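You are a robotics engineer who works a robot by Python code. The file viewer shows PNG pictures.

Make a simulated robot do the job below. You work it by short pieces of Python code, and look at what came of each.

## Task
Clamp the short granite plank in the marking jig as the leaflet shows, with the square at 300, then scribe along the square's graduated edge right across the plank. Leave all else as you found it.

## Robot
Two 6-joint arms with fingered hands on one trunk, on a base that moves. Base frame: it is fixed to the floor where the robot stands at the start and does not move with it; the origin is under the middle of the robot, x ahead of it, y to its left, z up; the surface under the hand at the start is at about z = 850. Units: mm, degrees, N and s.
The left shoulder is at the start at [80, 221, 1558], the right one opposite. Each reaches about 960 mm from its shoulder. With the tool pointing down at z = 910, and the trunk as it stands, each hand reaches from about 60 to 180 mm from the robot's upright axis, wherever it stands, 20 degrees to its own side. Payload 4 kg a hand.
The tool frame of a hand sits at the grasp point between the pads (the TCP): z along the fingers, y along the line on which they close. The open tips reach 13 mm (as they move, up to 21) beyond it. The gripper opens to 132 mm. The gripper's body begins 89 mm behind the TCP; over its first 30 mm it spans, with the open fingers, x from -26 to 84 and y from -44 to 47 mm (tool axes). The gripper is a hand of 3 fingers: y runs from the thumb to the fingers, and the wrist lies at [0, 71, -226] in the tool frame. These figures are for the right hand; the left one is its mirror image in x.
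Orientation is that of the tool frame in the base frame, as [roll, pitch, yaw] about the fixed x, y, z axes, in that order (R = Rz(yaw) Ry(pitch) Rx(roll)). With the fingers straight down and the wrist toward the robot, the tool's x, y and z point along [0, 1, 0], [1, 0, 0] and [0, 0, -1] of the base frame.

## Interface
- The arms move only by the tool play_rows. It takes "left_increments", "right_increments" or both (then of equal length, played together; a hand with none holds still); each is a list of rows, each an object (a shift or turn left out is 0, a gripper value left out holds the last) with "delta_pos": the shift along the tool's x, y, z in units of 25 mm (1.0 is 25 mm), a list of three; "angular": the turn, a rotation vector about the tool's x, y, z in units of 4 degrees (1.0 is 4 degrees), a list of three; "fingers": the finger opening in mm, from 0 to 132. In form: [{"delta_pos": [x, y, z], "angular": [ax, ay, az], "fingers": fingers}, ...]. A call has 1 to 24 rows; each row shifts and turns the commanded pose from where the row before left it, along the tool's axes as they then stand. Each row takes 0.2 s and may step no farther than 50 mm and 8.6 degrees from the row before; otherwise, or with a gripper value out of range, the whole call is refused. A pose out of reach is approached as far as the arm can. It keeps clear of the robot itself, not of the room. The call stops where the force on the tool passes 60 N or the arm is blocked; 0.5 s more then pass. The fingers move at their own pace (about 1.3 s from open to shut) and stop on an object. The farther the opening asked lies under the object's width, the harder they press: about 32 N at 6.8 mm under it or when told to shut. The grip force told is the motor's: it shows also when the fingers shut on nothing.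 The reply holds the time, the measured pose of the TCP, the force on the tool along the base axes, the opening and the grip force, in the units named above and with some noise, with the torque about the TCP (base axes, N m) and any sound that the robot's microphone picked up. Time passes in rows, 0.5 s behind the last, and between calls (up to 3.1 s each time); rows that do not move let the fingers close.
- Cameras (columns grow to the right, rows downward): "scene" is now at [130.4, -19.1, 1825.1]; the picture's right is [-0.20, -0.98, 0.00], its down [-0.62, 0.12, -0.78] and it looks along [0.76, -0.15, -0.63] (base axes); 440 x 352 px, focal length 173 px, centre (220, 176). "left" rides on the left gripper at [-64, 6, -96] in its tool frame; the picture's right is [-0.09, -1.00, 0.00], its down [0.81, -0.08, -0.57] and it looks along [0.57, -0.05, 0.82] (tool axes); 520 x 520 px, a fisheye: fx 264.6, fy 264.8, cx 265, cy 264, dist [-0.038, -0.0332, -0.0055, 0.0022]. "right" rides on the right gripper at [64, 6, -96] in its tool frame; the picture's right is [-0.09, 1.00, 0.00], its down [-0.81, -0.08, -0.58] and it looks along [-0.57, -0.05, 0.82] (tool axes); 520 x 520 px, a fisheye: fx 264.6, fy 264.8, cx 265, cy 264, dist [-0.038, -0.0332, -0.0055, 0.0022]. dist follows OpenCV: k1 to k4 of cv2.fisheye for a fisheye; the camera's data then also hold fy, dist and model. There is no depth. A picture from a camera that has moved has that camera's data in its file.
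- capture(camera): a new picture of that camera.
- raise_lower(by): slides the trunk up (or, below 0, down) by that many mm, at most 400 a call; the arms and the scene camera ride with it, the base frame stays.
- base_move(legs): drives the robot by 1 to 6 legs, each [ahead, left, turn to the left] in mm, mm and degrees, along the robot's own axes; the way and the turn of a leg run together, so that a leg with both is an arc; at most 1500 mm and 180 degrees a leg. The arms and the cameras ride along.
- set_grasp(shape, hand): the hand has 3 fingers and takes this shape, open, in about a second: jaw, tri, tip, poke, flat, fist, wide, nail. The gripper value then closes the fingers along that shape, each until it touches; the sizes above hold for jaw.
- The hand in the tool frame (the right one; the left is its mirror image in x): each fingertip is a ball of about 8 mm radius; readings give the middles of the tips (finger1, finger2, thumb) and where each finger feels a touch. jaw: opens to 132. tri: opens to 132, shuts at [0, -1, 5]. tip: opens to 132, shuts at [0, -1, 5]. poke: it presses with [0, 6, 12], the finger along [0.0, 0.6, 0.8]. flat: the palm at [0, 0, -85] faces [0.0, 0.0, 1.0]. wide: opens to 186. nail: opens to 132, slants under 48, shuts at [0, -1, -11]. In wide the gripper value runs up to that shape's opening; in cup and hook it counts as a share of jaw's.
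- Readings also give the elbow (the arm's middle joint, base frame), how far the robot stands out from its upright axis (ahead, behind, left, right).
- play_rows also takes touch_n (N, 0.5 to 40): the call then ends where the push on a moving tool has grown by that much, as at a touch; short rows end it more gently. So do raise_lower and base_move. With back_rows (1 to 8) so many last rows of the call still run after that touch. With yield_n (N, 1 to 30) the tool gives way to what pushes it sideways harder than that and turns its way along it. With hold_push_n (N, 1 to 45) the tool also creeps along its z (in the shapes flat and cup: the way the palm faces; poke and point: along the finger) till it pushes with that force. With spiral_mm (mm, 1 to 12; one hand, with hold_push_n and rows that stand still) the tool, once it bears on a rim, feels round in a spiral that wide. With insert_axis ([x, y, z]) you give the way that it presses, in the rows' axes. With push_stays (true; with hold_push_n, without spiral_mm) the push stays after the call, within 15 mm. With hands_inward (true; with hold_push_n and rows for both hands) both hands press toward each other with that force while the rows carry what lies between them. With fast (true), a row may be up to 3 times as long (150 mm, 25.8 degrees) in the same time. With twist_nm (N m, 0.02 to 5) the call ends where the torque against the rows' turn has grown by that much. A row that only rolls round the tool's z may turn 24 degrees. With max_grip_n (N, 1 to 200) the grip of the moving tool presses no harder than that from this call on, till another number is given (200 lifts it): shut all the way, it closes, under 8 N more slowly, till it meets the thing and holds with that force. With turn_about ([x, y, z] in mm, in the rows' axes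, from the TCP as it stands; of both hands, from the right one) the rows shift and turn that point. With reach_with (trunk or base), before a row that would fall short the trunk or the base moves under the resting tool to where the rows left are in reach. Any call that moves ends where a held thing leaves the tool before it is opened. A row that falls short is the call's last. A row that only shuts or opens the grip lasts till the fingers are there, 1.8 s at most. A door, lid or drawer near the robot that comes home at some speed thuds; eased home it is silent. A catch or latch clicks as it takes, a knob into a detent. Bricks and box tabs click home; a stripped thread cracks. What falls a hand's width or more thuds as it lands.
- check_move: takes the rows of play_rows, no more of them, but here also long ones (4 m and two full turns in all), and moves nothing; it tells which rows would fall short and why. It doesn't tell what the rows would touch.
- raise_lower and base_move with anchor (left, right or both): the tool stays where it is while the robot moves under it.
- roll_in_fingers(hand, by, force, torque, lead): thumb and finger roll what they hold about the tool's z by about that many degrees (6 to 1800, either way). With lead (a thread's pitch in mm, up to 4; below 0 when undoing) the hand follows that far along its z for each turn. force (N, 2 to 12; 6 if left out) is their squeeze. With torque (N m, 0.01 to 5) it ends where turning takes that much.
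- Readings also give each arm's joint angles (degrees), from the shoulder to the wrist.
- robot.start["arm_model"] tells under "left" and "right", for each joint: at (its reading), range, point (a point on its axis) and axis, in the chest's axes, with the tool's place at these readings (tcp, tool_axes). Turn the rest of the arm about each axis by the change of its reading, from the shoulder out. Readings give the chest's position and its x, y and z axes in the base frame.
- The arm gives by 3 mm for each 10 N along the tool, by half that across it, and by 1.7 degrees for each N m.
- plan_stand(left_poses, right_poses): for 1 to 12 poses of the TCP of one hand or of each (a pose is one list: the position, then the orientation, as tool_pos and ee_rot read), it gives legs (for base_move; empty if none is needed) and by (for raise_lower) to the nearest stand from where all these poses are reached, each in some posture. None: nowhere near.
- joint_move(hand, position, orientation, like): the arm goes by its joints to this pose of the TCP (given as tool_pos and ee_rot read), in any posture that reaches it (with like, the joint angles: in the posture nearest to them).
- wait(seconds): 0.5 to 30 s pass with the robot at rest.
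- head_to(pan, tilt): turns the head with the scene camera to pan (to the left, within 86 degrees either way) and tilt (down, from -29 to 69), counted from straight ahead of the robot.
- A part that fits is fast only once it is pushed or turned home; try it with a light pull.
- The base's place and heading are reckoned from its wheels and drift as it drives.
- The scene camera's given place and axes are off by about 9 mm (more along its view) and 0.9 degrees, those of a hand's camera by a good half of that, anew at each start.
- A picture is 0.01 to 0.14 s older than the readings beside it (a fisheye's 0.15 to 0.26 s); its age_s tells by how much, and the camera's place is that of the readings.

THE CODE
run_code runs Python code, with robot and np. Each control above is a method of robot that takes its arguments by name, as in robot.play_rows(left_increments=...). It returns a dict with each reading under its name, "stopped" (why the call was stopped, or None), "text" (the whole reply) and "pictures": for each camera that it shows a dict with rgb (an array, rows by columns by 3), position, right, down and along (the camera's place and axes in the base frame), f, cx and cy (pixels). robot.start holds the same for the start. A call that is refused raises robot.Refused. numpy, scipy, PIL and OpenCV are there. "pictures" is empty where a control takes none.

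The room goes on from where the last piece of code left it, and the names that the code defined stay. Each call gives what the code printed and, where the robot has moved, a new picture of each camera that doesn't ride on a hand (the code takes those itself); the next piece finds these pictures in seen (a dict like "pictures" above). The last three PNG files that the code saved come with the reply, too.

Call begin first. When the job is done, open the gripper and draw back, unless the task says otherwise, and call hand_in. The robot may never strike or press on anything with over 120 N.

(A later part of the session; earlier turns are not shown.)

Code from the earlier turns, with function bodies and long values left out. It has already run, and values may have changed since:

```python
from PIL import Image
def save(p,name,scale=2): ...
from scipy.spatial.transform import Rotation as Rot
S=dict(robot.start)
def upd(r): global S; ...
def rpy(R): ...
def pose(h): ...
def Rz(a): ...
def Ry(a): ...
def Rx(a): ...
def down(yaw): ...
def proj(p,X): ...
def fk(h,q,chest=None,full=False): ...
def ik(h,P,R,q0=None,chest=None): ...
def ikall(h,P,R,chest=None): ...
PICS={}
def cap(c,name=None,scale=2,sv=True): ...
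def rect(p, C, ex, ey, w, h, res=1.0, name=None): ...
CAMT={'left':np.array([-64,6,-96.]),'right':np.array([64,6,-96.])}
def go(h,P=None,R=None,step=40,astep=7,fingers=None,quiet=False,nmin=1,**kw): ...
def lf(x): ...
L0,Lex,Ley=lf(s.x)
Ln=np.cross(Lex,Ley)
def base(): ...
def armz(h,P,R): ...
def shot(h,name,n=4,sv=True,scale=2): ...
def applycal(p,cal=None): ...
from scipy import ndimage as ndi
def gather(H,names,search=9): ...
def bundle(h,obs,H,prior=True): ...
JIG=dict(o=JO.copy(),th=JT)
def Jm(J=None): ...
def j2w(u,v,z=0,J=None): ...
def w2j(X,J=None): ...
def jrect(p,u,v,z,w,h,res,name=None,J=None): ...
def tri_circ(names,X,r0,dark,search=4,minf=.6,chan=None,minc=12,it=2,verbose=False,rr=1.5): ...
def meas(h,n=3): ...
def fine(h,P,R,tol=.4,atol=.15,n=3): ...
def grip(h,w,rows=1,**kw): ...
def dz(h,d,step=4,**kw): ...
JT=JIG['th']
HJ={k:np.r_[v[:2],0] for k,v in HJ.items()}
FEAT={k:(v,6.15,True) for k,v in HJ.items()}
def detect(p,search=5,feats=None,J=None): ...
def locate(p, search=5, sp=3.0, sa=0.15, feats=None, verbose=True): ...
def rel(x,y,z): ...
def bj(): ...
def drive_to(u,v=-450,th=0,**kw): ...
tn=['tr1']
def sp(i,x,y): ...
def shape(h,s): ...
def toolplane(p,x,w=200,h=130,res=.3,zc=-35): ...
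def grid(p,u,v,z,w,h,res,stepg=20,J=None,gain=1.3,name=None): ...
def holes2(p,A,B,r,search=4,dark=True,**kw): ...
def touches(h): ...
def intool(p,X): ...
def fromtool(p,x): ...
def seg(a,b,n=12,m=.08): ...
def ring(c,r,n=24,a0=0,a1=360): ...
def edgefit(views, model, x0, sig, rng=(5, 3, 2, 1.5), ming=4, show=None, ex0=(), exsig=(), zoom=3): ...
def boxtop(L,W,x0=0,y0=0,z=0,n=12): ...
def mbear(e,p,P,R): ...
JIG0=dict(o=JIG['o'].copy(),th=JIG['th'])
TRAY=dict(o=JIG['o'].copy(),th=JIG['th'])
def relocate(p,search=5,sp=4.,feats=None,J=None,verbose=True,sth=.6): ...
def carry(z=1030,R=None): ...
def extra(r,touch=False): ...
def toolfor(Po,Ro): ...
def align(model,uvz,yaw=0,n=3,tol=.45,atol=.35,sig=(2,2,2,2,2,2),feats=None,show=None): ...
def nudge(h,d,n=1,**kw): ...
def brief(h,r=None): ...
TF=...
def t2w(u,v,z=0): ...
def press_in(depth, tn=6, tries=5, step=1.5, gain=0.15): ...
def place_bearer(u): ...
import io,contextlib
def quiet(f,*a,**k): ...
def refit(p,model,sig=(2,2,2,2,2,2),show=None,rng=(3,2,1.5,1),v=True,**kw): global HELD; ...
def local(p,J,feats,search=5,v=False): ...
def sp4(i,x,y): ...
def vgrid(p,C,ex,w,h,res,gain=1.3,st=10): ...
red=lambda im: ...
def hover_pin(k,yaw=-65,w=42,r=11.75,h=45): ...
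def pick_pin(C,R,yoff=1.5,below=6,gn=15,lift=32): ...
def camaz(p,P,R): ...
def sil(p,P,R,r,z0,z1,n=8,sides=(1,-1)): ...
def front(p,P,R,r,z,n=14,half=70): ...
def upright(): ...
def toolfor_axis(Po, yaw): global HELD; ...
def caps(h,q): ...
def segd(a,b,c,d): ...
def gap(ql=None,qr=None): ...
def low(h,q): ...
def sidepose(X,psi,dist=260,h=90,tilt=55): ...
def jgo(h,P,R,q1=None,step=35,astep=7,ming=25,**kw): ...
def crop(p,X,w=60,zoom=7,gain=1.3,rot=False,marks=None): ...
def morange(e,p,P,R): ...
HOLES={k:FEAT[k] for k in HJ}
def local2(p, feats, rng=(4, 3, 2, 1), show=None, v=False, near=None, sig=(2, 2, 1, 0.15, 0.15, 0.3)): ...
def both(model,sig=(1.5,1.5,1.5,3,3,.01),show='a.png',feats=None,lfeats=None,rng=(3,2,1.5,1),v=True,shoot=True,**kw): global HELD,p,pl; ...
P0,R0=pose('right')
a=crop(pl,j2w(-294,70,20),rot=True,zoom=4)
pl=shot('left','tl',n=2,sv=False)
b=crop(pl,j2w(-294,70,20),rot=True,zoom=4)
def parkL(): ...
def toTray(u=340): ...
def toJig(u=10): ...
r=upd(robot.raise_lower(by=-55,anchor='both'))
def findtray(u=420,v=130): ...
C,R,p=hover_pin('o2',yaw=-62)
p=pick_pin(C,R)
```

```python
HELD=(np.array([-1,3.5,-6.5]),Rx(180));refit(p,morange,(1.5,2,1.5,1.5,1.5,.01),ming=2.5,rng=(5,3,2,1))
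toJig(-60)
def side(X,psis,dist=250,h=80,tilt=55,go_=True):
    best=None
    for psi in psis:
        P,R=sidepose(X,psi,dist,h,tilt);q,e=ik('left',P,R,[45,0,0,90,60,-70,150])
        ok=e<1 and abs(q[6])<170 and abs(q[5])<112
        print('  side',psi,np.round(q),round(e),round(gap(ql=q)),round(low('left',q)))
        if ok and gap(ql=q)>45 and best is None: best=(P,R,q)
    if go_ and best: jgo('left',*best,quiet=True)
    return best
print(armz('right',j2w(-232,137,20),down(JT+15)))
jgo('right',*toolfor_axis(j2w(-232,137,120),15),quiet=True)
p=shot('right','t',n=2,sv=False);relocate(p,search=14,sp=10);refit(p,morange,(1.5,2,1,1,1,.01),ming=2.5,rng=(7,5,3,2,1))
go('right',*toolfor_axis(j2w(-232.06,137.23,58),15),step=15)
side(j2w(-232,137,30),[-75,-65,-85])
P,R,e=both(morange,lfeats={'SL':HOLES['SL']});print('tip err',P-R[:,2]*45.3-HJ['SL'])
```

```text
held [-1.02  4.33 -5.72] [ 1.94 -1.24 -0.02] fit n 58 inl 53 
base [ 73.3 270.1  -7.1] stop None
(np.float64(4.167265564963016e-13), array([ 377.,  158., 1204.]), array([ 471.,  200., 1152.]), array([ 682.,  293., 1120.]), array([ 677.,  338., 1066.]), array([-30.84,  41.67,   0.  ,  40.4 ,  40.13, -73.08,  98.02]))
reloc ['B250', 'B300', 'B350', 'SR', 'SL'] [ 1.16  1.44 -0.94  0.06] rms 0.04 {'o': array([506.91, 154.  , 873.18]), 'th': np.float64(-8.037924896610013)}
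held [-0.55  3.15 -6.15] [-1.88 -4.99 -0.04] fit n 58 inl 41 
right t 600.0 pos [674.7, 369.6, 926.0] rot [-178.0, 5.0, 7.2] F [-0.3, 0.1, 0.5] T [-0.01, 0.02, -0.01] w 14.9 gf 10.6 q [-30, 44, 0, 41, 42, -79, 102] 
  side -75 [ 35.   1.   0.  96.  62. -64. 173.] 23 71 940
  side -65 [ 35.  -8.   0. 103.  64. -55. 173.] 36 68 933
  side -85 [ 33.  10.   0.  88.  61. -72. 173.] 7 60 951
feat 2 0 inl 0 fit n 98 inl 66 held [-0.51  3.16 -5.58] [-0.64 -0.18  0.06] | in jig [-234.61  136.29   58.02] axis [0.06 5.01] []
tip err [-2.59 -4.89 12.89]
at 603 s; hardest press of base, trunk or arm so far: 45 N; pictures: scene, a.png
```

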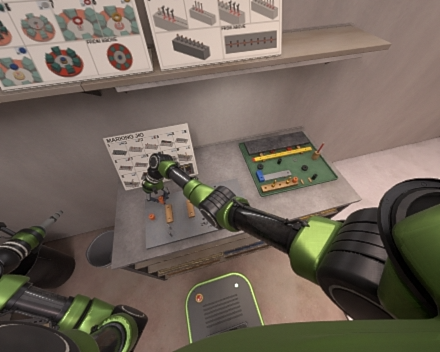

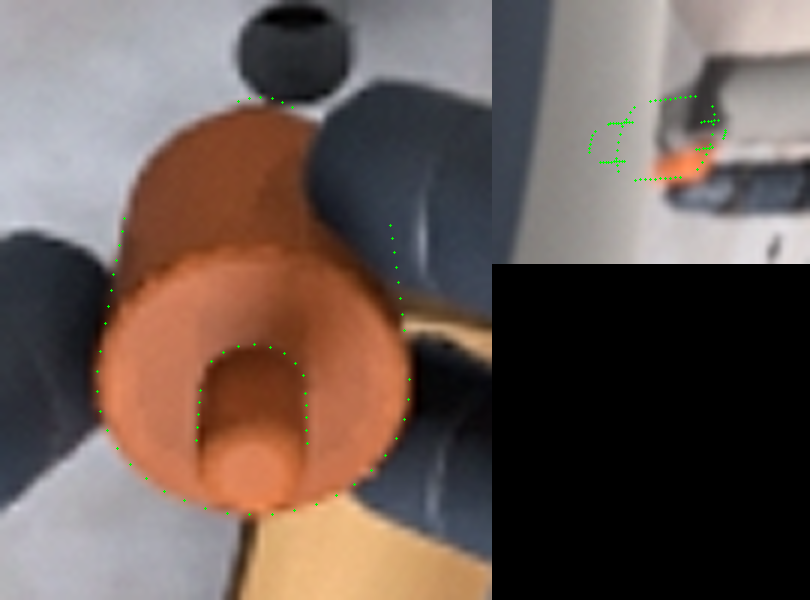

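```python
def leafgap(h,q):
    m=1e9
    for a,b,r in caps(h,q):
        for t in (0,.5,1):
            d=a+(b-a)*t-L0;e=np.array([max(abs(d@Lex)-213,0),max(abs(d@Ley)-153,0),max(d@Ln,0)]);m=min(m,np.linalg.norm(e)-r)
    return m
def side(X,psis,dist=250,h=85,tilts=(55,45),go_=True,zmin=950,ming=45,rolls=(0,-20,20,-40,40,-60,60)):
    for psi in psis:
      for tilt in tilts:
        for roll in rolls:
            R=Rz(psi)@Ry(-tilt)@down(0)@Rz(roll);C=np.array(X)-Rz(psi)@np.array([dist,0,0])+[0,0,h];P=C-R@CAMT['left']
            q,e=ik('left',P,R,[45,0,0,90,60,-70,140])
            if e<1 and abs(q[6])<168 and abs(q[5])<111 and q[3]>12 and gap(ql=q)>ming and low('left',q)>zmin and leafgap('left',q)>35:
                print('  side',psi,tilt,roll,np.round(q),'gap',round(gap(ql=q)),'low',round(low('left',q)),'leaf',round(leafgap('left',q)))
                if go_:
                    q0=np.array(S['left_joint angles']);assert min(leafgap('left',q0+(q-q0)*t) for t in np.linspace(0,1,8))>25 and min(low('left',q0+(q-q0)*t) for t in np.linspace(0,1,8))>zmin-8
                    jgo('left',P,R,q,quiet=True)
                return P,R,q
    raise RuntimeError('no side view')
side(j2w(-232,137,30),[-75,-65,-85])
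P,R,e=both(morange,lfeats={'SL':HOLES['SL']},rng=(5,3,2,1.5,1));print('tip err',P-R[:,2]*45.3-HJ['SL'])
```

```text
Traceback (most recent call last):
  File "code76", line 21, in <module>
    side(j2w(-232,137,30),[-75,-65,-85])
    ~~~~^^^^^^^^^^^^^^^^^^^^^^^^^^^^^^^^
  File "code76", line 20, in side
    raise RuntimeError('no side view')
RuntimeError: no side view
at 603 s; hardest press of base, trunk or arm so far: 45 N; pictures: none, as the robot has not moved
```

```python
X=j2w(-232,137,30)
for psi in (-75,-55):
    for roll in (0,-25,25,-50,50):
        R=Rz(psi)@Ry(-55)@down(0)@Rz(roll);C=X-Rz(psi)@np.array([250,0,0])+[0,0,85];P=C-R@CAMT['left']
        q,e=ik('left',P,R,[45,0,0,90,60,-70,140]);print(psi,roll,np.round(q),round(e),round(gap(ql=q)),round(low('left',q)),round(leafgap('left',q)))
print(leafgap('right',S['right_joint angles']))
```

```text
-75 0 [ 35.   1.   0.  96.  62. -65. 173.] 26 71 944 146
-75 -25 [ 37.   7.   0.  82.  68. -61. 173.] 96 61 902 106
-75 25 [ 36.  -1.   0.  99.  74. -70. 152.] 0 49 933 181
-75 -50 [ 36.  51.   0.   1.  64. -62. 173.] 127 71 850 37
-75 50 [ 40.  -1.   0.  93.  88. -84. 124.] 0 40 900 217
-55 0 [ 34. -17.   0. 110.  66. -43. 173.] 48 67 933 196
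-55 -25 [ 36. -17.   0. 100.  78. -34. 173.] 111 79 884 173
-55 25 [ 32. -19.   0. 115.  66. -47. 160.] 0 47 933 217
-55 -50 [ 20. -20.   0.  94. 105.  -0. 173.] 164 40 839 165
-55 50 [ 37. -20.   0. 111.  87. -60. 123.] 0 49 900 245
114.22784299584777
at 603 s; hardest press of base, trunk or arm so far: 45 N; pictures: none, as the robot has not moved
```

```python
side(X,[-75,-65,-85],h=95,zmin=935,rolls=(0,10,15,20,25,30))
P,R,e=both(morange,lfeats={'SL':HOLES['SL']},rng=(5,3,2,1.5,1));print('tip err',P-R[:,2]*45.3-HJ['SL'])
```

```text
side -75 55 15 [ 35.  -0.   0. 101.  65. -68. 166.] gap 62 low 955 leaf 172
feat 2 20 inl 20 fit n 106 inl 83 held [-0.96  3.2  -5.02] [-0.47 -0.72  0.06] | in jig [-234.44  135.84   57.49] axis [0.36 4.52] []
tip err [-2.67 -4.97 12.33]
at 609 s; hardest press of base, trunk or arm so far: 45 N; pictures: scene, a.png
```

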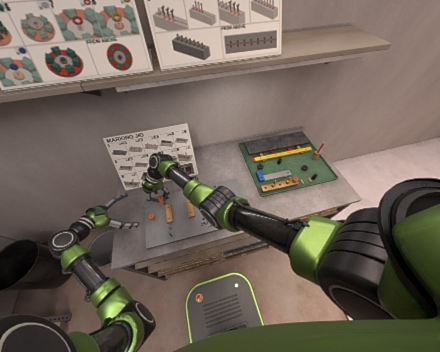

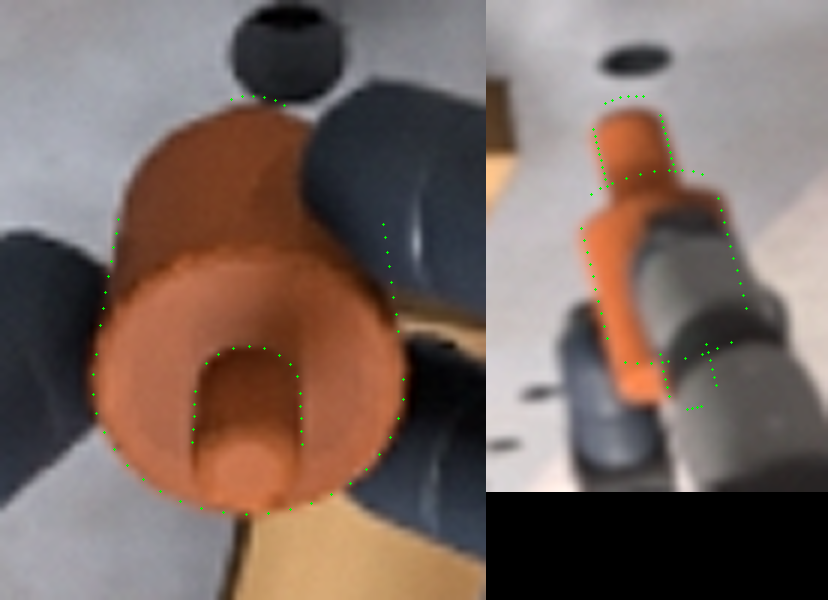

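```python
def escore(p,M,P,R,G):
    W=M[:,:3]@R.T+P;uv=proj(p,W);t=proj(p,W+.2*M[:,3:]@R.T)-uv;t/=np.linalg.norm(t,axis=1)[:,None]+1e-9
    g=np.stack([ndi.map_coordinates(G[0][...,c],[uv[:,1],uv[:,0]],order=1)*(-t[:,1])+ndi.map_coordinates(G[1][...,c],[uv[:,1],uv[:,0]],order=1)*t[:,0] for c in range(3)],-1)
    return np.minimum(np.linalg.norm(g,axis=1),15).mean()
def grads(p):
    im=ndi.gaussian_filter(p['rgb'].astype(float),(.7,.7,0));return np.gradient(im,axis=1),np.gradient(im,axis=0)
def both(model,sig=(1.5,1.5,1.5,3,3,.01),show='a.png',feats=None,lfeats=None,rng=(3,2,1.5,1),v=True,shoot=True,**kw):
    global HELD,p,pl
    if shoot: p=shot('right','t',n=2,sv=False);pl=shot('left','tl',n=3,sv=False)
    relocate(p,verbose=False,sp=2,feats=feats);a=local(p,JIG,feats or FEAT,search=3);b=local2(pl,lfeats or HOLES)
    P,R=fromtool(a,HELD[0]),a['tool'][1]@HELD[1];G=grads(b);M=model((),b,P,R);s=np.cross(P-b['position'],[0,0,1]);s/=np.linalg.norm(s)
    sc=[(escore(b,M,P+[0,0,z]+s*y,R,G),z,y) for z in np.arange(-6,6.1,.5) for y in np.arange(-3,3.1,.5)];_,z,y=max(sc)
    b['tool']=(b['tool'][0]-[0,0,z],b['tool'][1]);applycal(b)
    with contextlib.redirect_stdout(io.StringIO()) as o: P,R,e=edgefit([a,b],model,(P,R),sig,rng=rng,show=show,ming=2.5,zoom=6,**kw)
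    HELD=(intool(a,P),a['tool'][1].T@R);PICS['aL']=a;PICS['bL']=b
    if v: print('feat',a['nfeat'],b['nfeat'],'dz',z,y,o.getvalue().split(' x ')[0],'held',HELD[0],rpy(Rx(180)@HELD[1]),'| in jig',P,'axis',R[:2,2]*57.3,e)
    return P,R,e
def align_pin(k,yaw,model,L,n=4,hz=5,lfeats=None):
    for i in range(n):
        go('right',*toolfor_axis(j2w(*HJ[k][:2],L+hz),yaw),step=8,astep=3,quiet=True)
        P,R,e=both(model,lfeats=lfeats or {k:HOLES[k]});tip=P-R[:,2]*L-HJ[k];print('tip err',tip)
        if np.linalg.norm(tip[:2])<.7 and np.abs(R[:2,2]).max()*57.3<1.5: break
    return tip
P,R,e=both(morange,lfeats={'SL':HOLES['SL']},shoot=False)
tip=align_pin('SL',15,morange,45.3)
```

```text
feat 2 20 inl 20 dz 1.0 -1.0 fit n 110 inl 88 held [-0.95  3.2  -5.06] [-0.51 -0.83  0.06] | in jig [-234.44  135.86   57.52] axis [0.35 4.41] []
feat 3 20 inl 20 dz -2.5 -0.5 fit n 104 inl 82 held [-0.65  3.84 -5.64] [ 0.69 -0.98  0.01] | in jig [-232.97  135.83   51.08] axis [1.1  0.12] []
tip err [-1.78 -1.48  5.79]
feat 2 20 inl 20 dz 3.5 -0.5 fit n 104 inl 88 held [-1.03  3.79 -5.17] [ 0.41 -2.18 -0.02] | in jig [-230.1   137.26   48.9 ] axis [ 0.01 -1.17] []
tip err [1.96 0.95 3.61]
feat 2 20 inl 20 dz 0.0 -1.0 fit n 110 inl 84 held [-0.79  3.81 -5.49] [ 0.62 -1.31 -0.01] | in jig [-232.29  138.23   50.11] axis [0.02 1.13] []
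tip err [-0.25  0.11  4.82]
at 620 s; hardest press of base, trunk or arm so far: 45 N; pictures: scene, a.png
```

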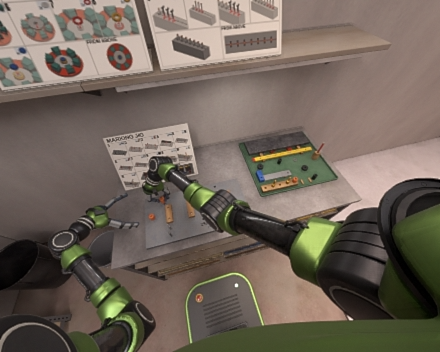

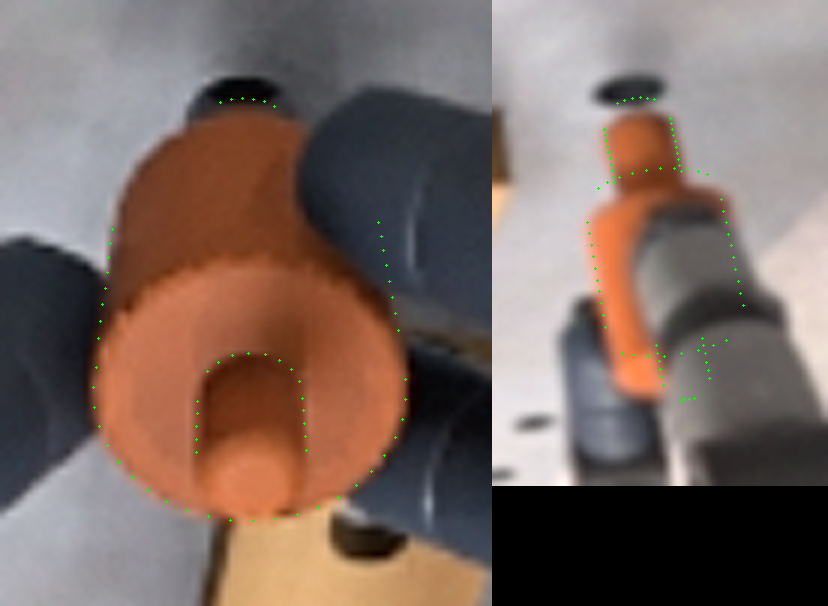

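```python
a,b=PICS['aL'],PICS['bL'];print(b['position'],a['position'],P)
mk=np.vstack([ring(P+R[:,2]*z,r,30)[:,:3] for z,r in ((0,12),(-27,12),(-45.3,6),(11.5,4))]+[ring(HJ['SL'],6.15,20)[:,:3]])
Image.fromarray(np.hstack([crop(b,P-[0,0,22],45,9,rot=True,marks=mk)])).save('a.png')
```

```text
[-473.     39.28  144.59] [-245.36  206.27  149.43] [-234.44  135.86   57.52]
at 620 s; hardest press of base, trunk or arm so far: 45 N; pictures: a.png
```

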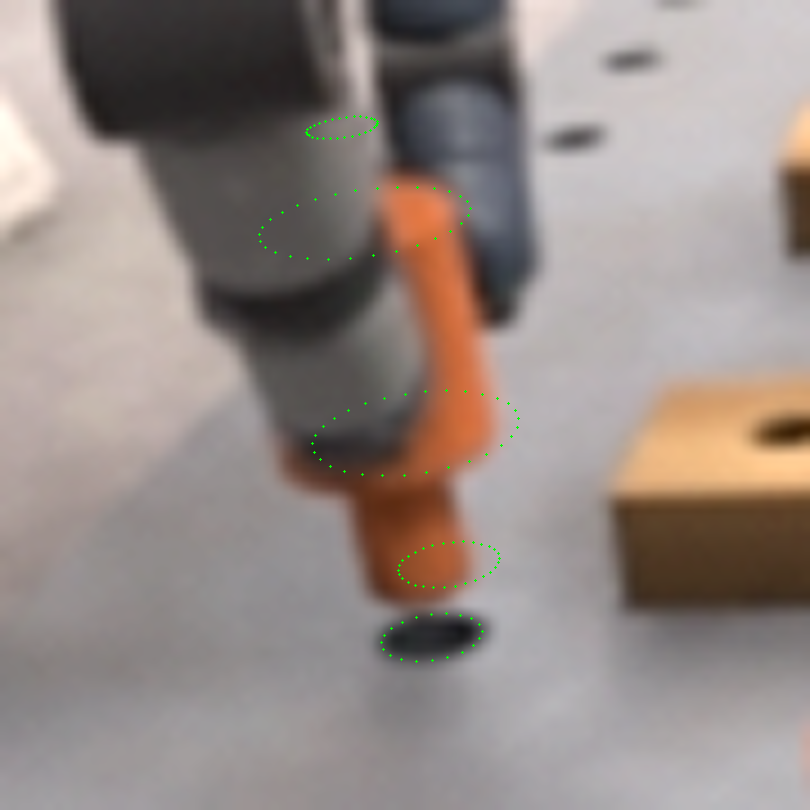

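```python
d=press_in(27,tn=6)
def look2(X,w=60,z=4,name='a.png'):
    global p,pl
    p=shot('right','t',n=2,sv=False);pl=shot('left','tl',n=2,sv=False);brief('right')
    Image.fromarray(np.hstack([crop(p,X,w,zoom=z),crop(pl,X,w,rot=True,zoom=z)])).save(name)
look2(j2w(-232,137,20))
```

```text
> stopped in row 18 (right hand): the force on the tool changed by as much as was asked; the commanded pose now lies on the row's line, as far along as the tool got
  down 22.0 of 27.0 F [-2.   0.  -1.3] stop
   > stopped in row 4 (right hand): the force on the tool changed by as much as was asked; the commanded pose now lies on the row's line, as far along as the tool got
  down 23.4 of 27.0 F [-4.2  0.4  1.2] stop
   > stopped in row 3 (right hand): the force on the tool changed by as much as was asked; the commanded pose now lies on the row's line, as far along as the tool got
  down 23.6 of 27.0 F [-0.6  0.4  0.1] stop
  down 23.0 of 27.0 F [-2.6 -0.8  6.1] 
right t 632.4 pos [676.3, 367.6, 894.7] rot [179.8, 2.3, 6.9] F [-3.1, -1.7, 6.2] T [-0.05, 0.02, -0.04] w 16.4 gf 14.7 q [-31, 45, 0, 35, 40, -73, 98]
at 632 s; hardest press of base, trunk or arm so far: 45 N; pictures: scene, a.png
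```

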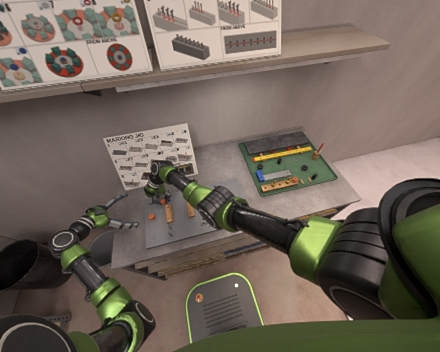

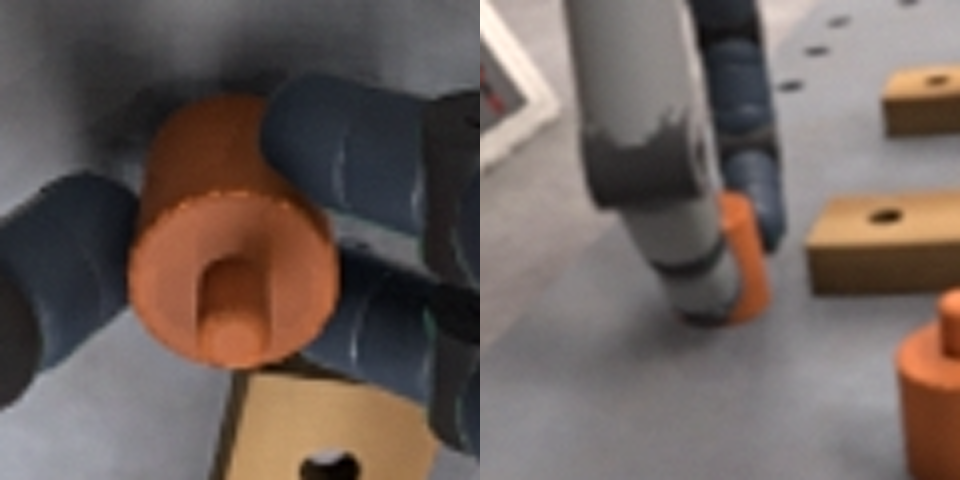

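```python
nudge('right',[0,0,1.2],quiet=True);grip('right',36,quiet=True);nudge('right',[0,0,50],5,quiet=True)
look2(j2w(-232,137,20),name='b.png')
FEAT.pop('SL');HOLES.pop('SL')
parkL();toTray(220);findtray(450,130)
C,R,p=hover_pin('o3',yaw=-55)
p=pick_pin(C,R);save(p,'t.png',1)
HELD=(np.array([-1,1.5,-6.5]),Rx(180));_=refit(p,morange,(1.5,2.5,1.5,1,1,.01),ming=2.5,rng=(7,5,3,2,1))
```

```text
right t 638.8 pos [676.2, 367.3, 941.1] rot [179.8, 2.3, 7.1] F [0.7, -0.2, -0.2] T [-0.01, 0.01, 0.02] w 36.3 gf 0.1 q [-31, 41, 0, 50, 39, -82, 105] 
base [30.1 14.1 -6.9] stop None
reloc ['knob1', 'knob2', 'slv1', 'ruleL', 'ruleR', 'sqS', 'sqB'] [ 0.   -0.01  0.   -0.  ] rms 0.20 {'o': array([504.21, 151.89, 872.41]), 'th': np.float64(-7.8813224973824)}
(np.float64(4.863941862574153e-13), array([ 15.3 ,   4.99,   0.  , 106.07,  29.26, -83.32, 134.85]))
reloc ['knob1', 'knob2', 'slv1', 'slv2', 'ruleL', 'sqB'] [ 0.16 -1.23  0.53  0.15] rms 0.32 {'o': array([503.1 , 150.62, 872.94]), 'th': np.float64(-7.733508390372026)}
(array([ 519.51, -340.07,  904.74]), np.float64(11.620383477359825), np.float64(0.35765588730386355), np.float64(0.9722222222222222)) [ 519.37 -339.73  904.74]
right t 660.4 pos [518.7, -336.0, 898.2] rot [-179.9, -0.1, -63.2] F [-0.2, 0.2, 0.8] T [-0.04, 0.0, 0.01] w 42.5 gf 0.1 q [15, 3, 0, 100, 30, -76, 131] 
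right t 662.0 pos [518.7, -336.2, 898.2] rot [-179.9, -0.1, -63.2] F [0.2, 0.5, 0.3] T [0.02, 0.0, 0.01] w 17.1 gf 5.0 q [15, 3, 0, 100, 30, -76, 131] 
right_touch [None, [-5.8, 7.4, 5.7], [0.6, -11.3, 3.6]]
right t 664.6 pos [520.5, -336.8, 928.4] rot [-179.9, -0.1, -63.2] F [0.7, -0.3, -0.1] T [-0.01, 0.0, -0.01] w 16.8 gf 10.5 q [15, 4, 0, 104, 29, -80, 133] 
held [ 3.07  2.05 -6.49] [2.53 0.34 0.01] fit n 58 inl 53
at 666 s; hardest press of base, trunk or arm so far: 45 N; pictures: scene, b.png, t.png
```

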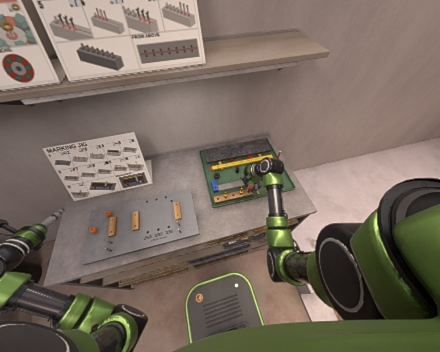

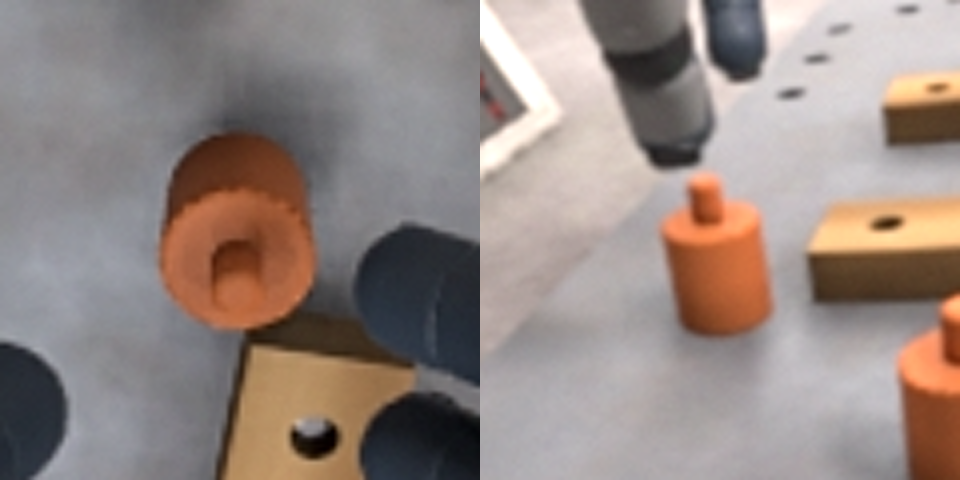

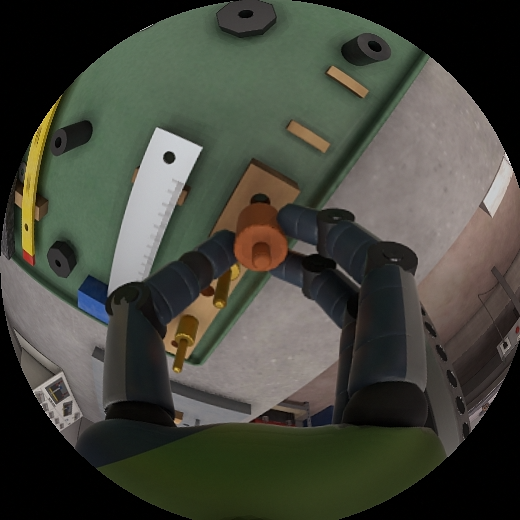

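```python
touches('right')
toJig(120)
jgo('right',*toolfor_axis(j2w(78,137,120),18),quiet=True)
p=shot('right','t',n=2,sv=False);relocate(p,search=14,sp=10);refit(p,morange,(1.5,2,1,1,1,.01),ming=2.5,rng=(7,5,3,2,1))
go('right',*toolfor_axis(j2w(78.14,137.23,60),18),step=15)
side(j2w(78,137,30),[-70,-60,-80],h=100,zmin=955,rolls=(0,10,15,20,25,30))
P,R,e=both(morange,lfeats={k:HOLES[k] for k in ('SR','B350','B300')},rng=(5,3,2,1))
tip=align_pin('SR',18,morange,45.3,hz=6,lfeats={k:HOLES[k] for k in ('SR','B350','B300')})
```

```text
right_touch [[8.4, 13.5, 4.1], [-6.8, 7.8, 4.0], [0.7, -9.6, 4.2]]
base [46.3 93.4 -8.4] stop None
reloc ['B250', 'B300', 'B350', 'SR', 'F250'] [ 0.85  4.89 -0.86  0.11] rms 0.08 {'o': array([508.35, 156.91, 872.33]), 'th': np.float64(-7.961456893770508)}
held [ 2.72  1.43 -6.49] [ 1.53 -1.77 -0.06] fit n 57 inl 50 
right t 676.1 pos [628.4, 60.3, 923.2] rot [178.6, 1.5, 10.0] F [0.0, 0.6, -0.7] T [0.0, 0.0, 0.0] w 16.6 gf 10.1 q [-22, 30, 0, 66, 39, -94, 98] 
Traceback (most recent call last):
  File "code83", line 7, in <module>
    side(j2w(78,137,30),[-70,-60,-80],h=100,zmin=955,rolls=(0,10,15,20,25,30))
    ~~~~^^^^^^^^^^^^^^^^^^^^^^^^^^^^^^^^^^^^^^^^^^^^^^^^^^^^^^^^^^^^^^^^^^^^^^
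  File "code76", line 20, in side
    raise RuntimeError('no side view')
RuntimeError: no side view
at 676 s; hardest press of base, trunk or arm so far: 45 N; pictures: scene
```

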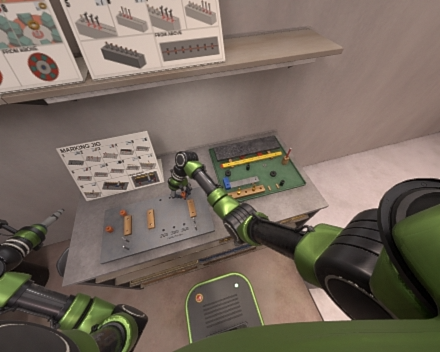

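```python
def side(X,psis=(-80,-70,-60,-50,-40),dist=250,h=100,tilts=(55,45),go_=True,zmin=950,ming=45,rolls=(0,15,30,45,-15,-30),dbg=False):
    q0=np.array(S['left_joint angles'])
    for psi in psis:
      for tilt in tilts:
        for roll in rolls:
            R=Rz(psi)@Ry(-tilt)@down(0)@Rz(roll);C=np.array(X)-Rz(psi)@np.array([dist,0,0])+[0,0,h];P=C-R@CAMT['left']
            for seed in ([30,0,0,90,60,-70,140],[20,0,0,90,20,-40,-140]):
                q,e=ik('left',P,R,seed)
                if e>1: continue
                if dbg: print(psi,tilt,roll,np.round(q),round(gap(ql=q)),round(low('left',q)),round(leafgap('left',q)))
                if abs(q[6])<168 and abs(q[5])<111 and abs(q[5])>12 and q[3]>12 and gap(ql=q)>ming and low('left',q)>zmin and leafgap('left',q)>35:
                    ts=np.linspace(0,1,10)
                    if min(leafgap('left',q0+(q-q0)*t) for t in ts)<25 or min(low('left',q0+(q-q0)*t) for t in ts)<zmin-8 or min(gap(ql=q0+(q-q0)*t) for t in ts)<30: continue
                    print('  side',psi,tilt,roll,np.round(q),'gap',round(gap(ql=q)),'low',round(low('left',q)),'leaf',round(leafgap('left',q)))
                    if go_: jgo('left',P,R,q,quiet=True)
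                    return P,R,q
    raise RuntimeError('no side view')
_=side(j2w(78,137,30),psis=(-70,-55,-40),dbg=True,go_=False)
```

```text
-70 55 0 [  16.  -11.    0.  115.   37.  -51. -155.] 70 975 167
  side -70 55 0 [  16.  -11.    0.  115.   37.  -51. -155.] gap 70 low 975 leaf 167
at 676 s; hardest press of base, trunk or arm so far: 45 N; pictures: none, as the robot has not moved
```

```python
side(j2w(78,137,30),psis=(-70,-55,-40))
LF={k:HOLES[k] for k in ('SR','B350','B300')}
P,R,e=both(morange,lfeats=LF,rng=(5,3,2,1))
tip=align_pin('SR',18,morange,45.3,hz=6,lfeats=LF)
```

```text
side -70 55 0 [  16.  -11.    0.  115.   37.  -51. -155.] gap 70 low 975 leaf 167
feat 4 60 inl 55 dz 1.5 0.5 fit n 118 inl 95 held [ 2.96  1.46 -6.65] [ 1.07 -0.95 -0.03] | in jig [ 78.73 135.96  56.66] axis [-0.48  0.42] []
feat 5 60 inl 56 dz 0.0 1.0 fit n 107 inl 88 held [ 2.82  1.23 -6.16] [ 1.19 -0.64 -0.01] | in jig [ 78.93 137.7   50.59] axis [-0.25  0.4 ] []
tip err [0.99 0.16 5.29]
feat 4 60 inl 54 dz 0.5 0.5 fit n 111 inl 94 held [ 3.47  1.35 -7.19] [ 0.69 -0.34 -0.01] | in jig [ 78.05 138.29  51.84] axis [-0.31  0.28] []
tip err [0.16 0.84 6.54]
feat 4 60 inl 53 dz 0.0 1.0 fit n 112 inl 93 held [ 3.01  1.5  -6.72] [ 1.34 -1.31 -0.02] | in jig [ 78.02 136.68  51.43] axis [ 0.92 -1.08] []
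tip err [-0.84  0.31  6.14]
feat 5 60 inl 53 dz -0.5 1.0 fit n 107 inl 90 held [ 2.63  1.43 -6.16] [ 1.36 -1.53 -0.04] | in jig [ 78.5  137.14  50.78] axis [-0.   -0.13] []
tip err [0.36 0.02 5.48]
at 700 s; hardest press of base, trunk or arm so far: 45 N; pictures: scene, a.png
```

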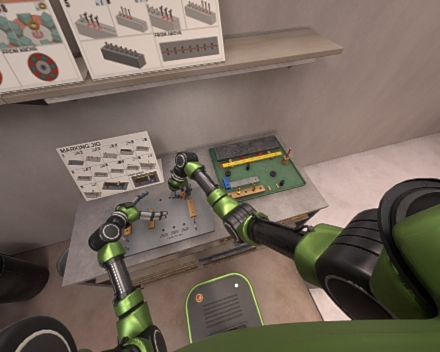

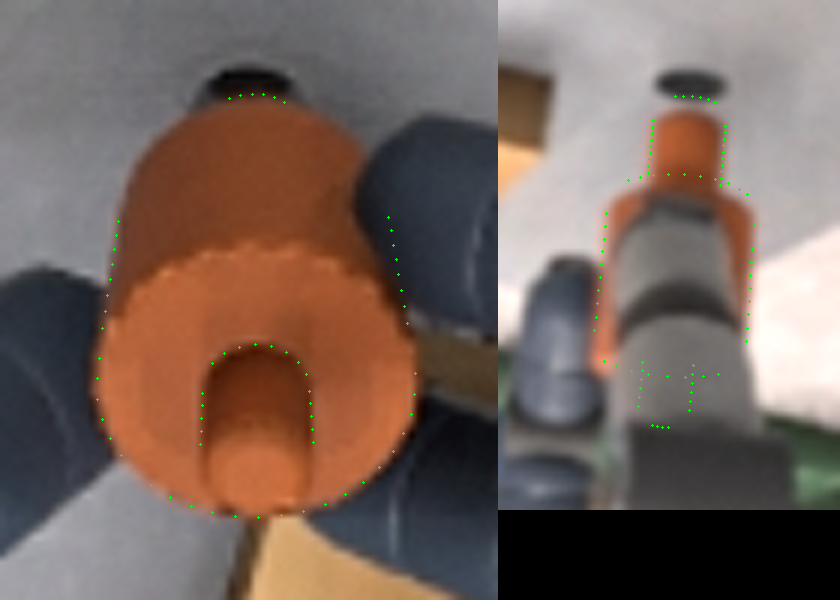

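```python
d=press_in(27,tn=7)
look2(j2w(78,137,20),name='b.png')
if d>20:
    nudge('right',[0,0,1.0],quiet=True);grip('right',36,quiet=True);nudge('right',[0,0,50],5,quiet=True)
    look2(j2w(78,137,20))
```

```text
down 24.7 of 27.0 F [-2.4  0.8  2.8] 
right t 706.6 pos [629.3, 60.2, 892.1] rot [178.6, 1.4, 9.9] F [-2.0, -0.3, 3.4] T [0.03, -0.03, 0.03] w 16.8 gf 14.7 q [-22, 30, 0, 61, 39, -89, 94] 
right t 711.9 pos [629.7, 59.1, 939.9] rot [178.6, 1.4, 9.9] F [-0.1, 0.7, -0.4] T [0.05, 0.01, 0.0] w 36.8 gf 0.0 q [-22, 30, 0, 69, 39, -96, 99]
at 712 s; hardest press of base, trunk or arm so far: 45 N; pictures: scene, b.png, a.png
```

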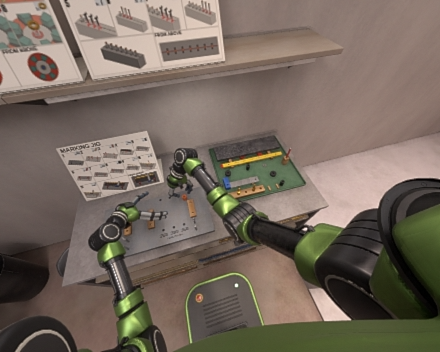

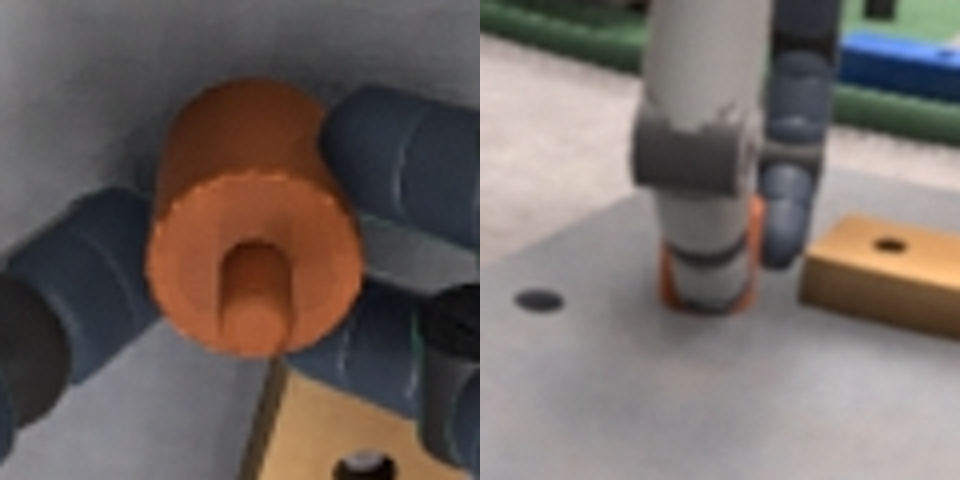

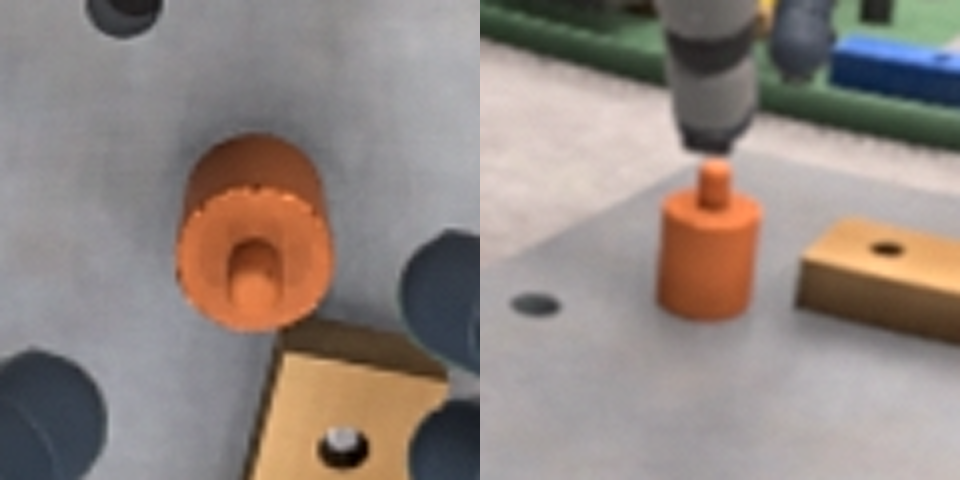

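```python
FEAT.pop('SR');HOLES.pop('SR')
def parkL():
    b=base();R=Rz(b[2]+35)@Ry(-50)@down(180);P=rel(470,540,1120);q,e=ik('left',P,R,[53,0,0,123,52,-88,68]);q0=np.array(S['left_joint angles'])
    print('park low',round(min(low('left',q0+(q-q0)*t) for t in np.linspace(0,1,10))),'leaf',round(min(leafgap('left',q0+(q-q0)*t) for t in np.linspace(0,1,10))))
    return jgo('left',P,R,q,quiet=True)
nudge('left',[-15,20,40],2,quiet=True);parkL()
for n in tn: PICS[n+'L']=local(PICS[n],JIG0,TF)
tl=[n+'L' for n in tn]
ID=dict(o=np.zeros(3),th=90)
a=grid(PICS['tr4L'],510,385,28,480,170,0.4,J=ID);b=grid(PICS['tr3L'],510,385,28,480,170,0.4,J=ID);c=grid(PICS['tr1L'],510,385,28,480,170,0.4,J=ID)
Image.fromarray(np.vstack([a,b,c])).save('a.png')
```

```text
park low 1014 leaf 207
at 721 s; hardest press of base, trunk or arm so far: 45 N; pictures: scene, a.png
```

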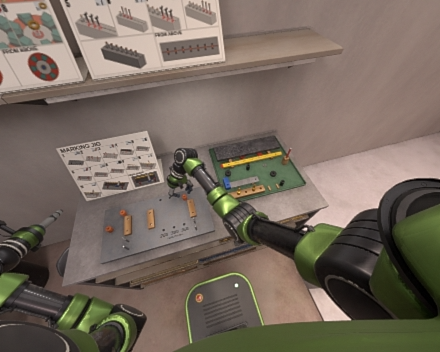

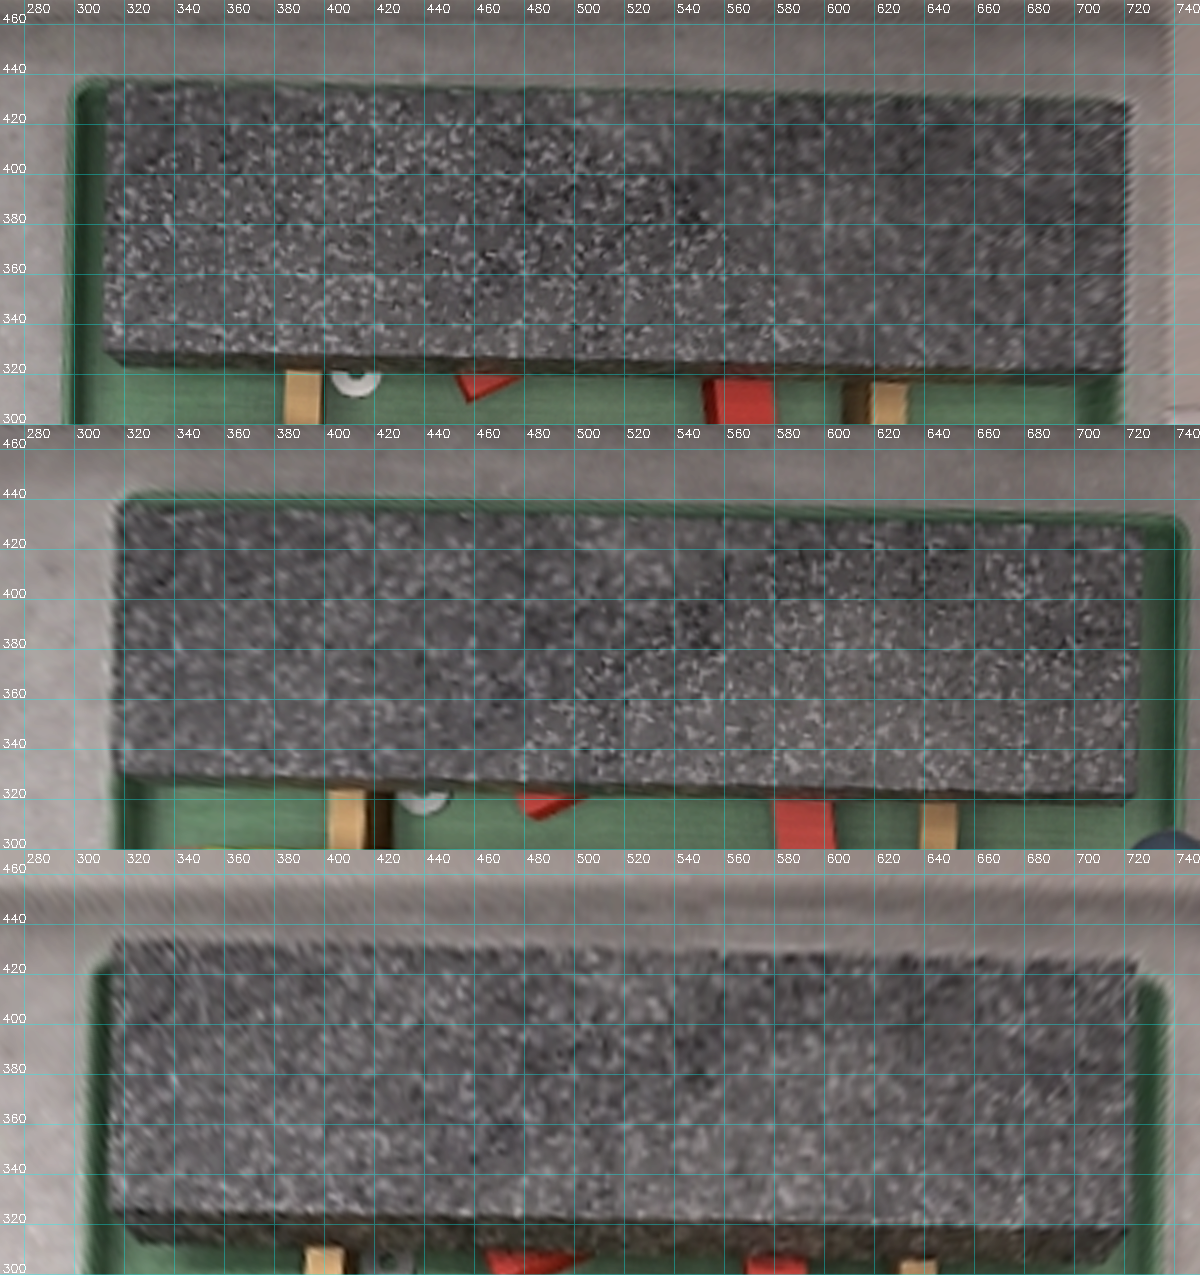

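```python
def ncc(a,b):
    a=a-a.mean();b=b-b.mean();return (a*b).sum()/np.sqrt((a*a).sum()*(b*b).sum())
for z in np.arange(19,30,1.):
    ims=[ndi.gaussian_filter(rect(PICS[n],[510,375,z],[1,0,0],[0,1,0],300,80,1.).mean(2),1) for n in ('tr1L','tr3L','tr4L')]
    print(z,[round(ncc(ims[i],ims[j]),2) for i,j in ((0,1),(0,2),(1,2))],end=' | ')
def mplank(e,p,P,R):
    L,W=e if len(e) else PD
    return boxtop(L,W,n=40)
Pp,Rp,PD=edgefit([PICS[n] for n in ('tr3L','tr4L')],mplank,(np.array([519,381,23.5]),Rz(-1.1)),[3,3,.7,.01,.01,1],rng=(2,1.5,1),ex0=(420,110),exsig=(5,3),show='a.png',zoom=2)
print(Pp,rpy(Rp))
```

```text
19.0 [np.float64(0.82), np.float64(0.79), np.float64(0.56)] | 20.0 [np.float64(0.89), np.float64(0.86), np.float64(0.69)] | 21.0 [np.float64(0.93), np.float64(0.91), np.float64(0.8)] | 22.0 [np.float64(0.92), np.float64(0.92), np.float64(0.87)] | 23.0 [np.float64(0.88), np.float64(0.89), np.float64(0.87)] | 24.0 [np.float64(0.81), np.float64(0.83), np.float64(0.81)] | 25.0 [np.float64(0.72), np.float64(0.76), np.float64(0.7)] | 26.0 [np.float64(0.63), np.float64(0.67), np.float64(0.58)] | 27.0 [np.float64(0.55), np.float64(0.59), np.float64(0.47)] | 28.0 [np.float64(0.48), np.float64(0.52), np.float64(0.4)] | 29.0 [np.float64(0.44), np.float64(0.47), np.float64(0.36)] | Traceback (most recent call last):
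  File "code88", line 10, in <module>
    Pp,Rp,PD=edgefit([PICS[n] for n in ('tr3L','tr4L')],mplank,(np.array([519,381,23.5]),Rz(-1.1)),[3,3,.7,.01,.01,1],rng=(2,1.5,1),ex0=(420,110),exsig=(5,3),show='a.png',zoom=2)
             ~~~~~~~^^^^^^^^^^^^^^^^^^^^^^^^^^^^^^^^^^^^^^^^^^^^^^^^^^^^^^^^^^^^^^^^^^^^^^^^^^^^^^^^^^^^^^^^^^^^^^^^^^^^^^^^^^^^^^^^^^^^^^^^^^^^^^^^^^^^^^^^^^^^^^^^^^^^^^^^^^^^^^
  File "code44", line 26, in edgefit
    s_=least_squares(f,x,loss='cauchy',f_scale=1.5);x=s_.x
  File "code44", line 24, in f
    M=model(x[6:],p,Pc,Rc);r.append((((proj(p,M[:,:3]@R.T+P)-q)*nn).sum(1))[ok]/.25)
                                       ~~~~~~~~~~~~~~~~~~~~~^~
ValueError: operands could not be broadcast together with shapes (90,2) (100,2)
at 721 s; hardest press of base, trunk or arm so far: 45 N; pictures: none, as the robot has not moved
```

```python
def boxtop(L,W,x0=0,y0=0,z=0,n=12,m=5):
    c=[(x0+L/2,y0+W/2,z),(x0-L/2,y0+W/2,z),(x0-L/2,y0-W/2,z),(x0+L/2,y0-W/2,z)]
    return np.vstack([seg(c[i],c[(i+1)%4],n if i%2==0 else m) for i in range(4)])
def mplank(e,p,P,R):
    L,W=e if len(e) else PD
    return boxtop(L,W,n=40,m=14)
Pp,Rp,PD=edgefit([PICS[n] for n in ('tr3L','tr4L')],mplank,(np.array([519,383,22]),Rz(-1.1)),[3,3,.3,.01,.01,1],rng=(2,1.5,1),ex0=(420,110),exsig=(5,3),show='a.png',zoom=2)
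print(Pp,rpy(Rp))
def chestfor(u,v,z,th=0): 
    return np.r_[j2w(u,v,0)[:2]+[6,0],z]
print(S['chest position'],base(),bj())
for ub in (200,300,400):
  for vb,zc in ((-450,1458),(-420,1350),(-400,1300)):
    for yaw in (-90,90):
        print(ub,vb,zc,yaw,[np.round(q) for q in ikall('right',t2w(519,383,17),down(JT+yaw-1),chestfor(ub,vb,zc))[:1]])
```

```text
fit n 175 inl 157 x [ -0.64   1.03   0.13   0.     0.    -0.08 419.4  110.95] sd [0.11 0.14 0.21 0.01 0.01 0.03 0.36 0.15]
[518.38 384.04  22.13] [ 0.    0.   -1.18]
[50.6, 93.0, 1455.8] [46.3 93.4 -8.4] (array([ 128.68, -447.16]), np.float64(-0.2376857727288222))
200 -450 1458 -90 []
200 -450 1458 90 []
200 -420 1350 -90 [array([  9.,  52.,   0.,  39.,   7., -51., 170.])]
200 -420 1350 90 []
200 -400 1300 -90 [array([  9.,  47.,   0.,  56.,   6., -64., 171.])]
200 -400 1300 90 []
300 -450 1458 -90 []
300 -450 1458 90 []
300 -420 1350 -90 []
300 -420 1350 90 []
300 -400 1300 -90 []
300 -400 1300 90 []
400 -450 1458 -90 []
400 -450 1458 90 []
400 -420 1350 -90 [array([  -9.,   52.,    0.,   39.,   -8.,  -51., -168.])]
400 -420 1350 90 []
400 -400 1300 -90 [array([  -9.,   47.,    0.,   57.,   -7.,  -64., -169.])]
400 -400 1300 90 []
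at 721 s; hardest press of base, trunk or arm so far: 45 N; pictures: a.png
```

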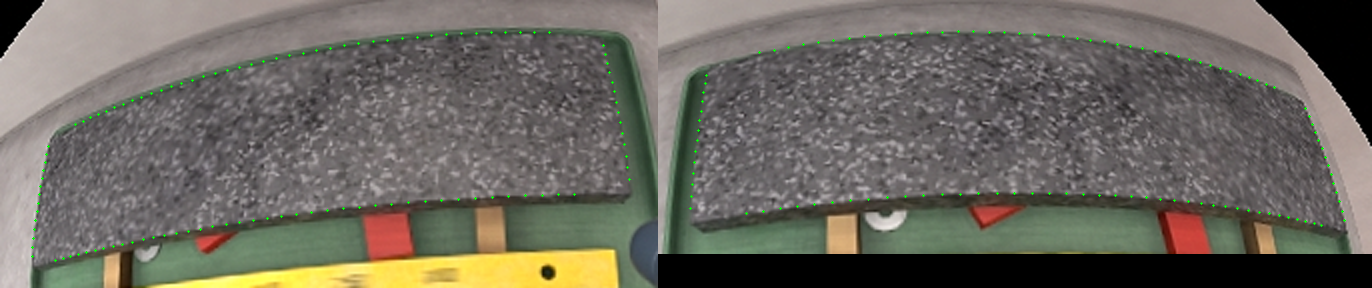

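```python
PJ=np.array([518.4,384.0,22.1]);PA=-1.18
for ub,vb,zc in [(170,-415,1300),(150,-415,1280)]:
    ch=chestfor(ub,vb,zc)
    for z in (17,60): 
        q,e=ik('right',t2w(518.4,384,z),down(JT-90+PA),[9,47,0,56,6,-64,165],ch);print(ub,vb,zc,z,np.round(q),round(e,1),np.round(fk('right',q,ch,True)[2][3]))
for ub,vb,zc in [(-370,-430,1400),(-390,-430,1400)]:
    ch=chestfor(ub,vb,zc)
    for z in (30,110): 
        q,e=ik('right',j2w(-72,70,z),down(JT-90),[9,10,0,100,6,-64,165],ch);print(ub,vb,zc,z,np.round(q),round(e,1),np.round(fk('right',q,ch,True)[2][3]))
zc=S['chest position'][2]
for P,R in [(rel(520,330,zc-180),Rz(base()[2]+10)@Ry(-70)@down(180)),(rel(560,300,zc-170),Rz(base()[2]+20)@Ry(-75)@down(180))]:
    q,e=ik('left',P,R);print(np.round(q),e,np.round(fk('left',q,full=True)[2][3:]))
print(w2j([499.5,1355,873]),w2j([431,1127,873]))
upd(robot.head_to(pan=45,tilt=60));p=cap('scene','sc3',3)
```

```text
170 -415 1300 17 [ 11.  52.   0.  47.   8. -60. 168.] 0.0 [ 420. -288. 1100.]
170 -415 1300 60 [ 11.  53.   0.  52.   7. -66. 169.] 0.0 [ 424. -289. 1106.]
150 -415 1280 17 [ 13.  53.   0.  47.   9. -62. 167.] 0.0 [ 424. -279. 1088.]
150 -415 1280 60 [ 13.  55.   0.  52.   8. -68. 168.] 0.0 [ 429. -281. 1096.]
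-370 -430 1400 30 [ 12.  -1.   0. 115.   8. -75. 168.] 0.0 [ 209.  344. 1025.]
-370 -430 1400 110 [ 12.   4.   0. 124.   8. -88. 170.] 0.0 [ 241.  332. 1029.]
-390 -430 1400 30 [ 15.  -1.   0. 114.  10. -75. 165.] 0.0 [ 216.  361. 1025.]
-390 -430 1400 110 [ 15.   5.   0. 123.  10. -89. 168.] 0.0 [ 247.  347. 1030.]
[ 33.   2.   0. 146.  61. -90.  75.] 1.228903129799763e-11 [[ 202.  321. 1082.]
 [ 284.  358. 1155.]
 [ 395.  409. 1353.]
 [ 447.  365. 1335.]]
[ 16.   0.   0. 146.  37. -74.  80.] 1.9644778091798103e-13 [[ 197.  305. 1081.]
 [ 288.  317. 1151.]
 [ 416.  334. 1344.]
 [ 476.  300. 1330.]]
[-1184.48  -177.67     0.86] [-949.07 -213.1     0.86]
at 723 s; hardest press of base, trunk or arm so far: 45 N; pictures: scene, sc3.png
```

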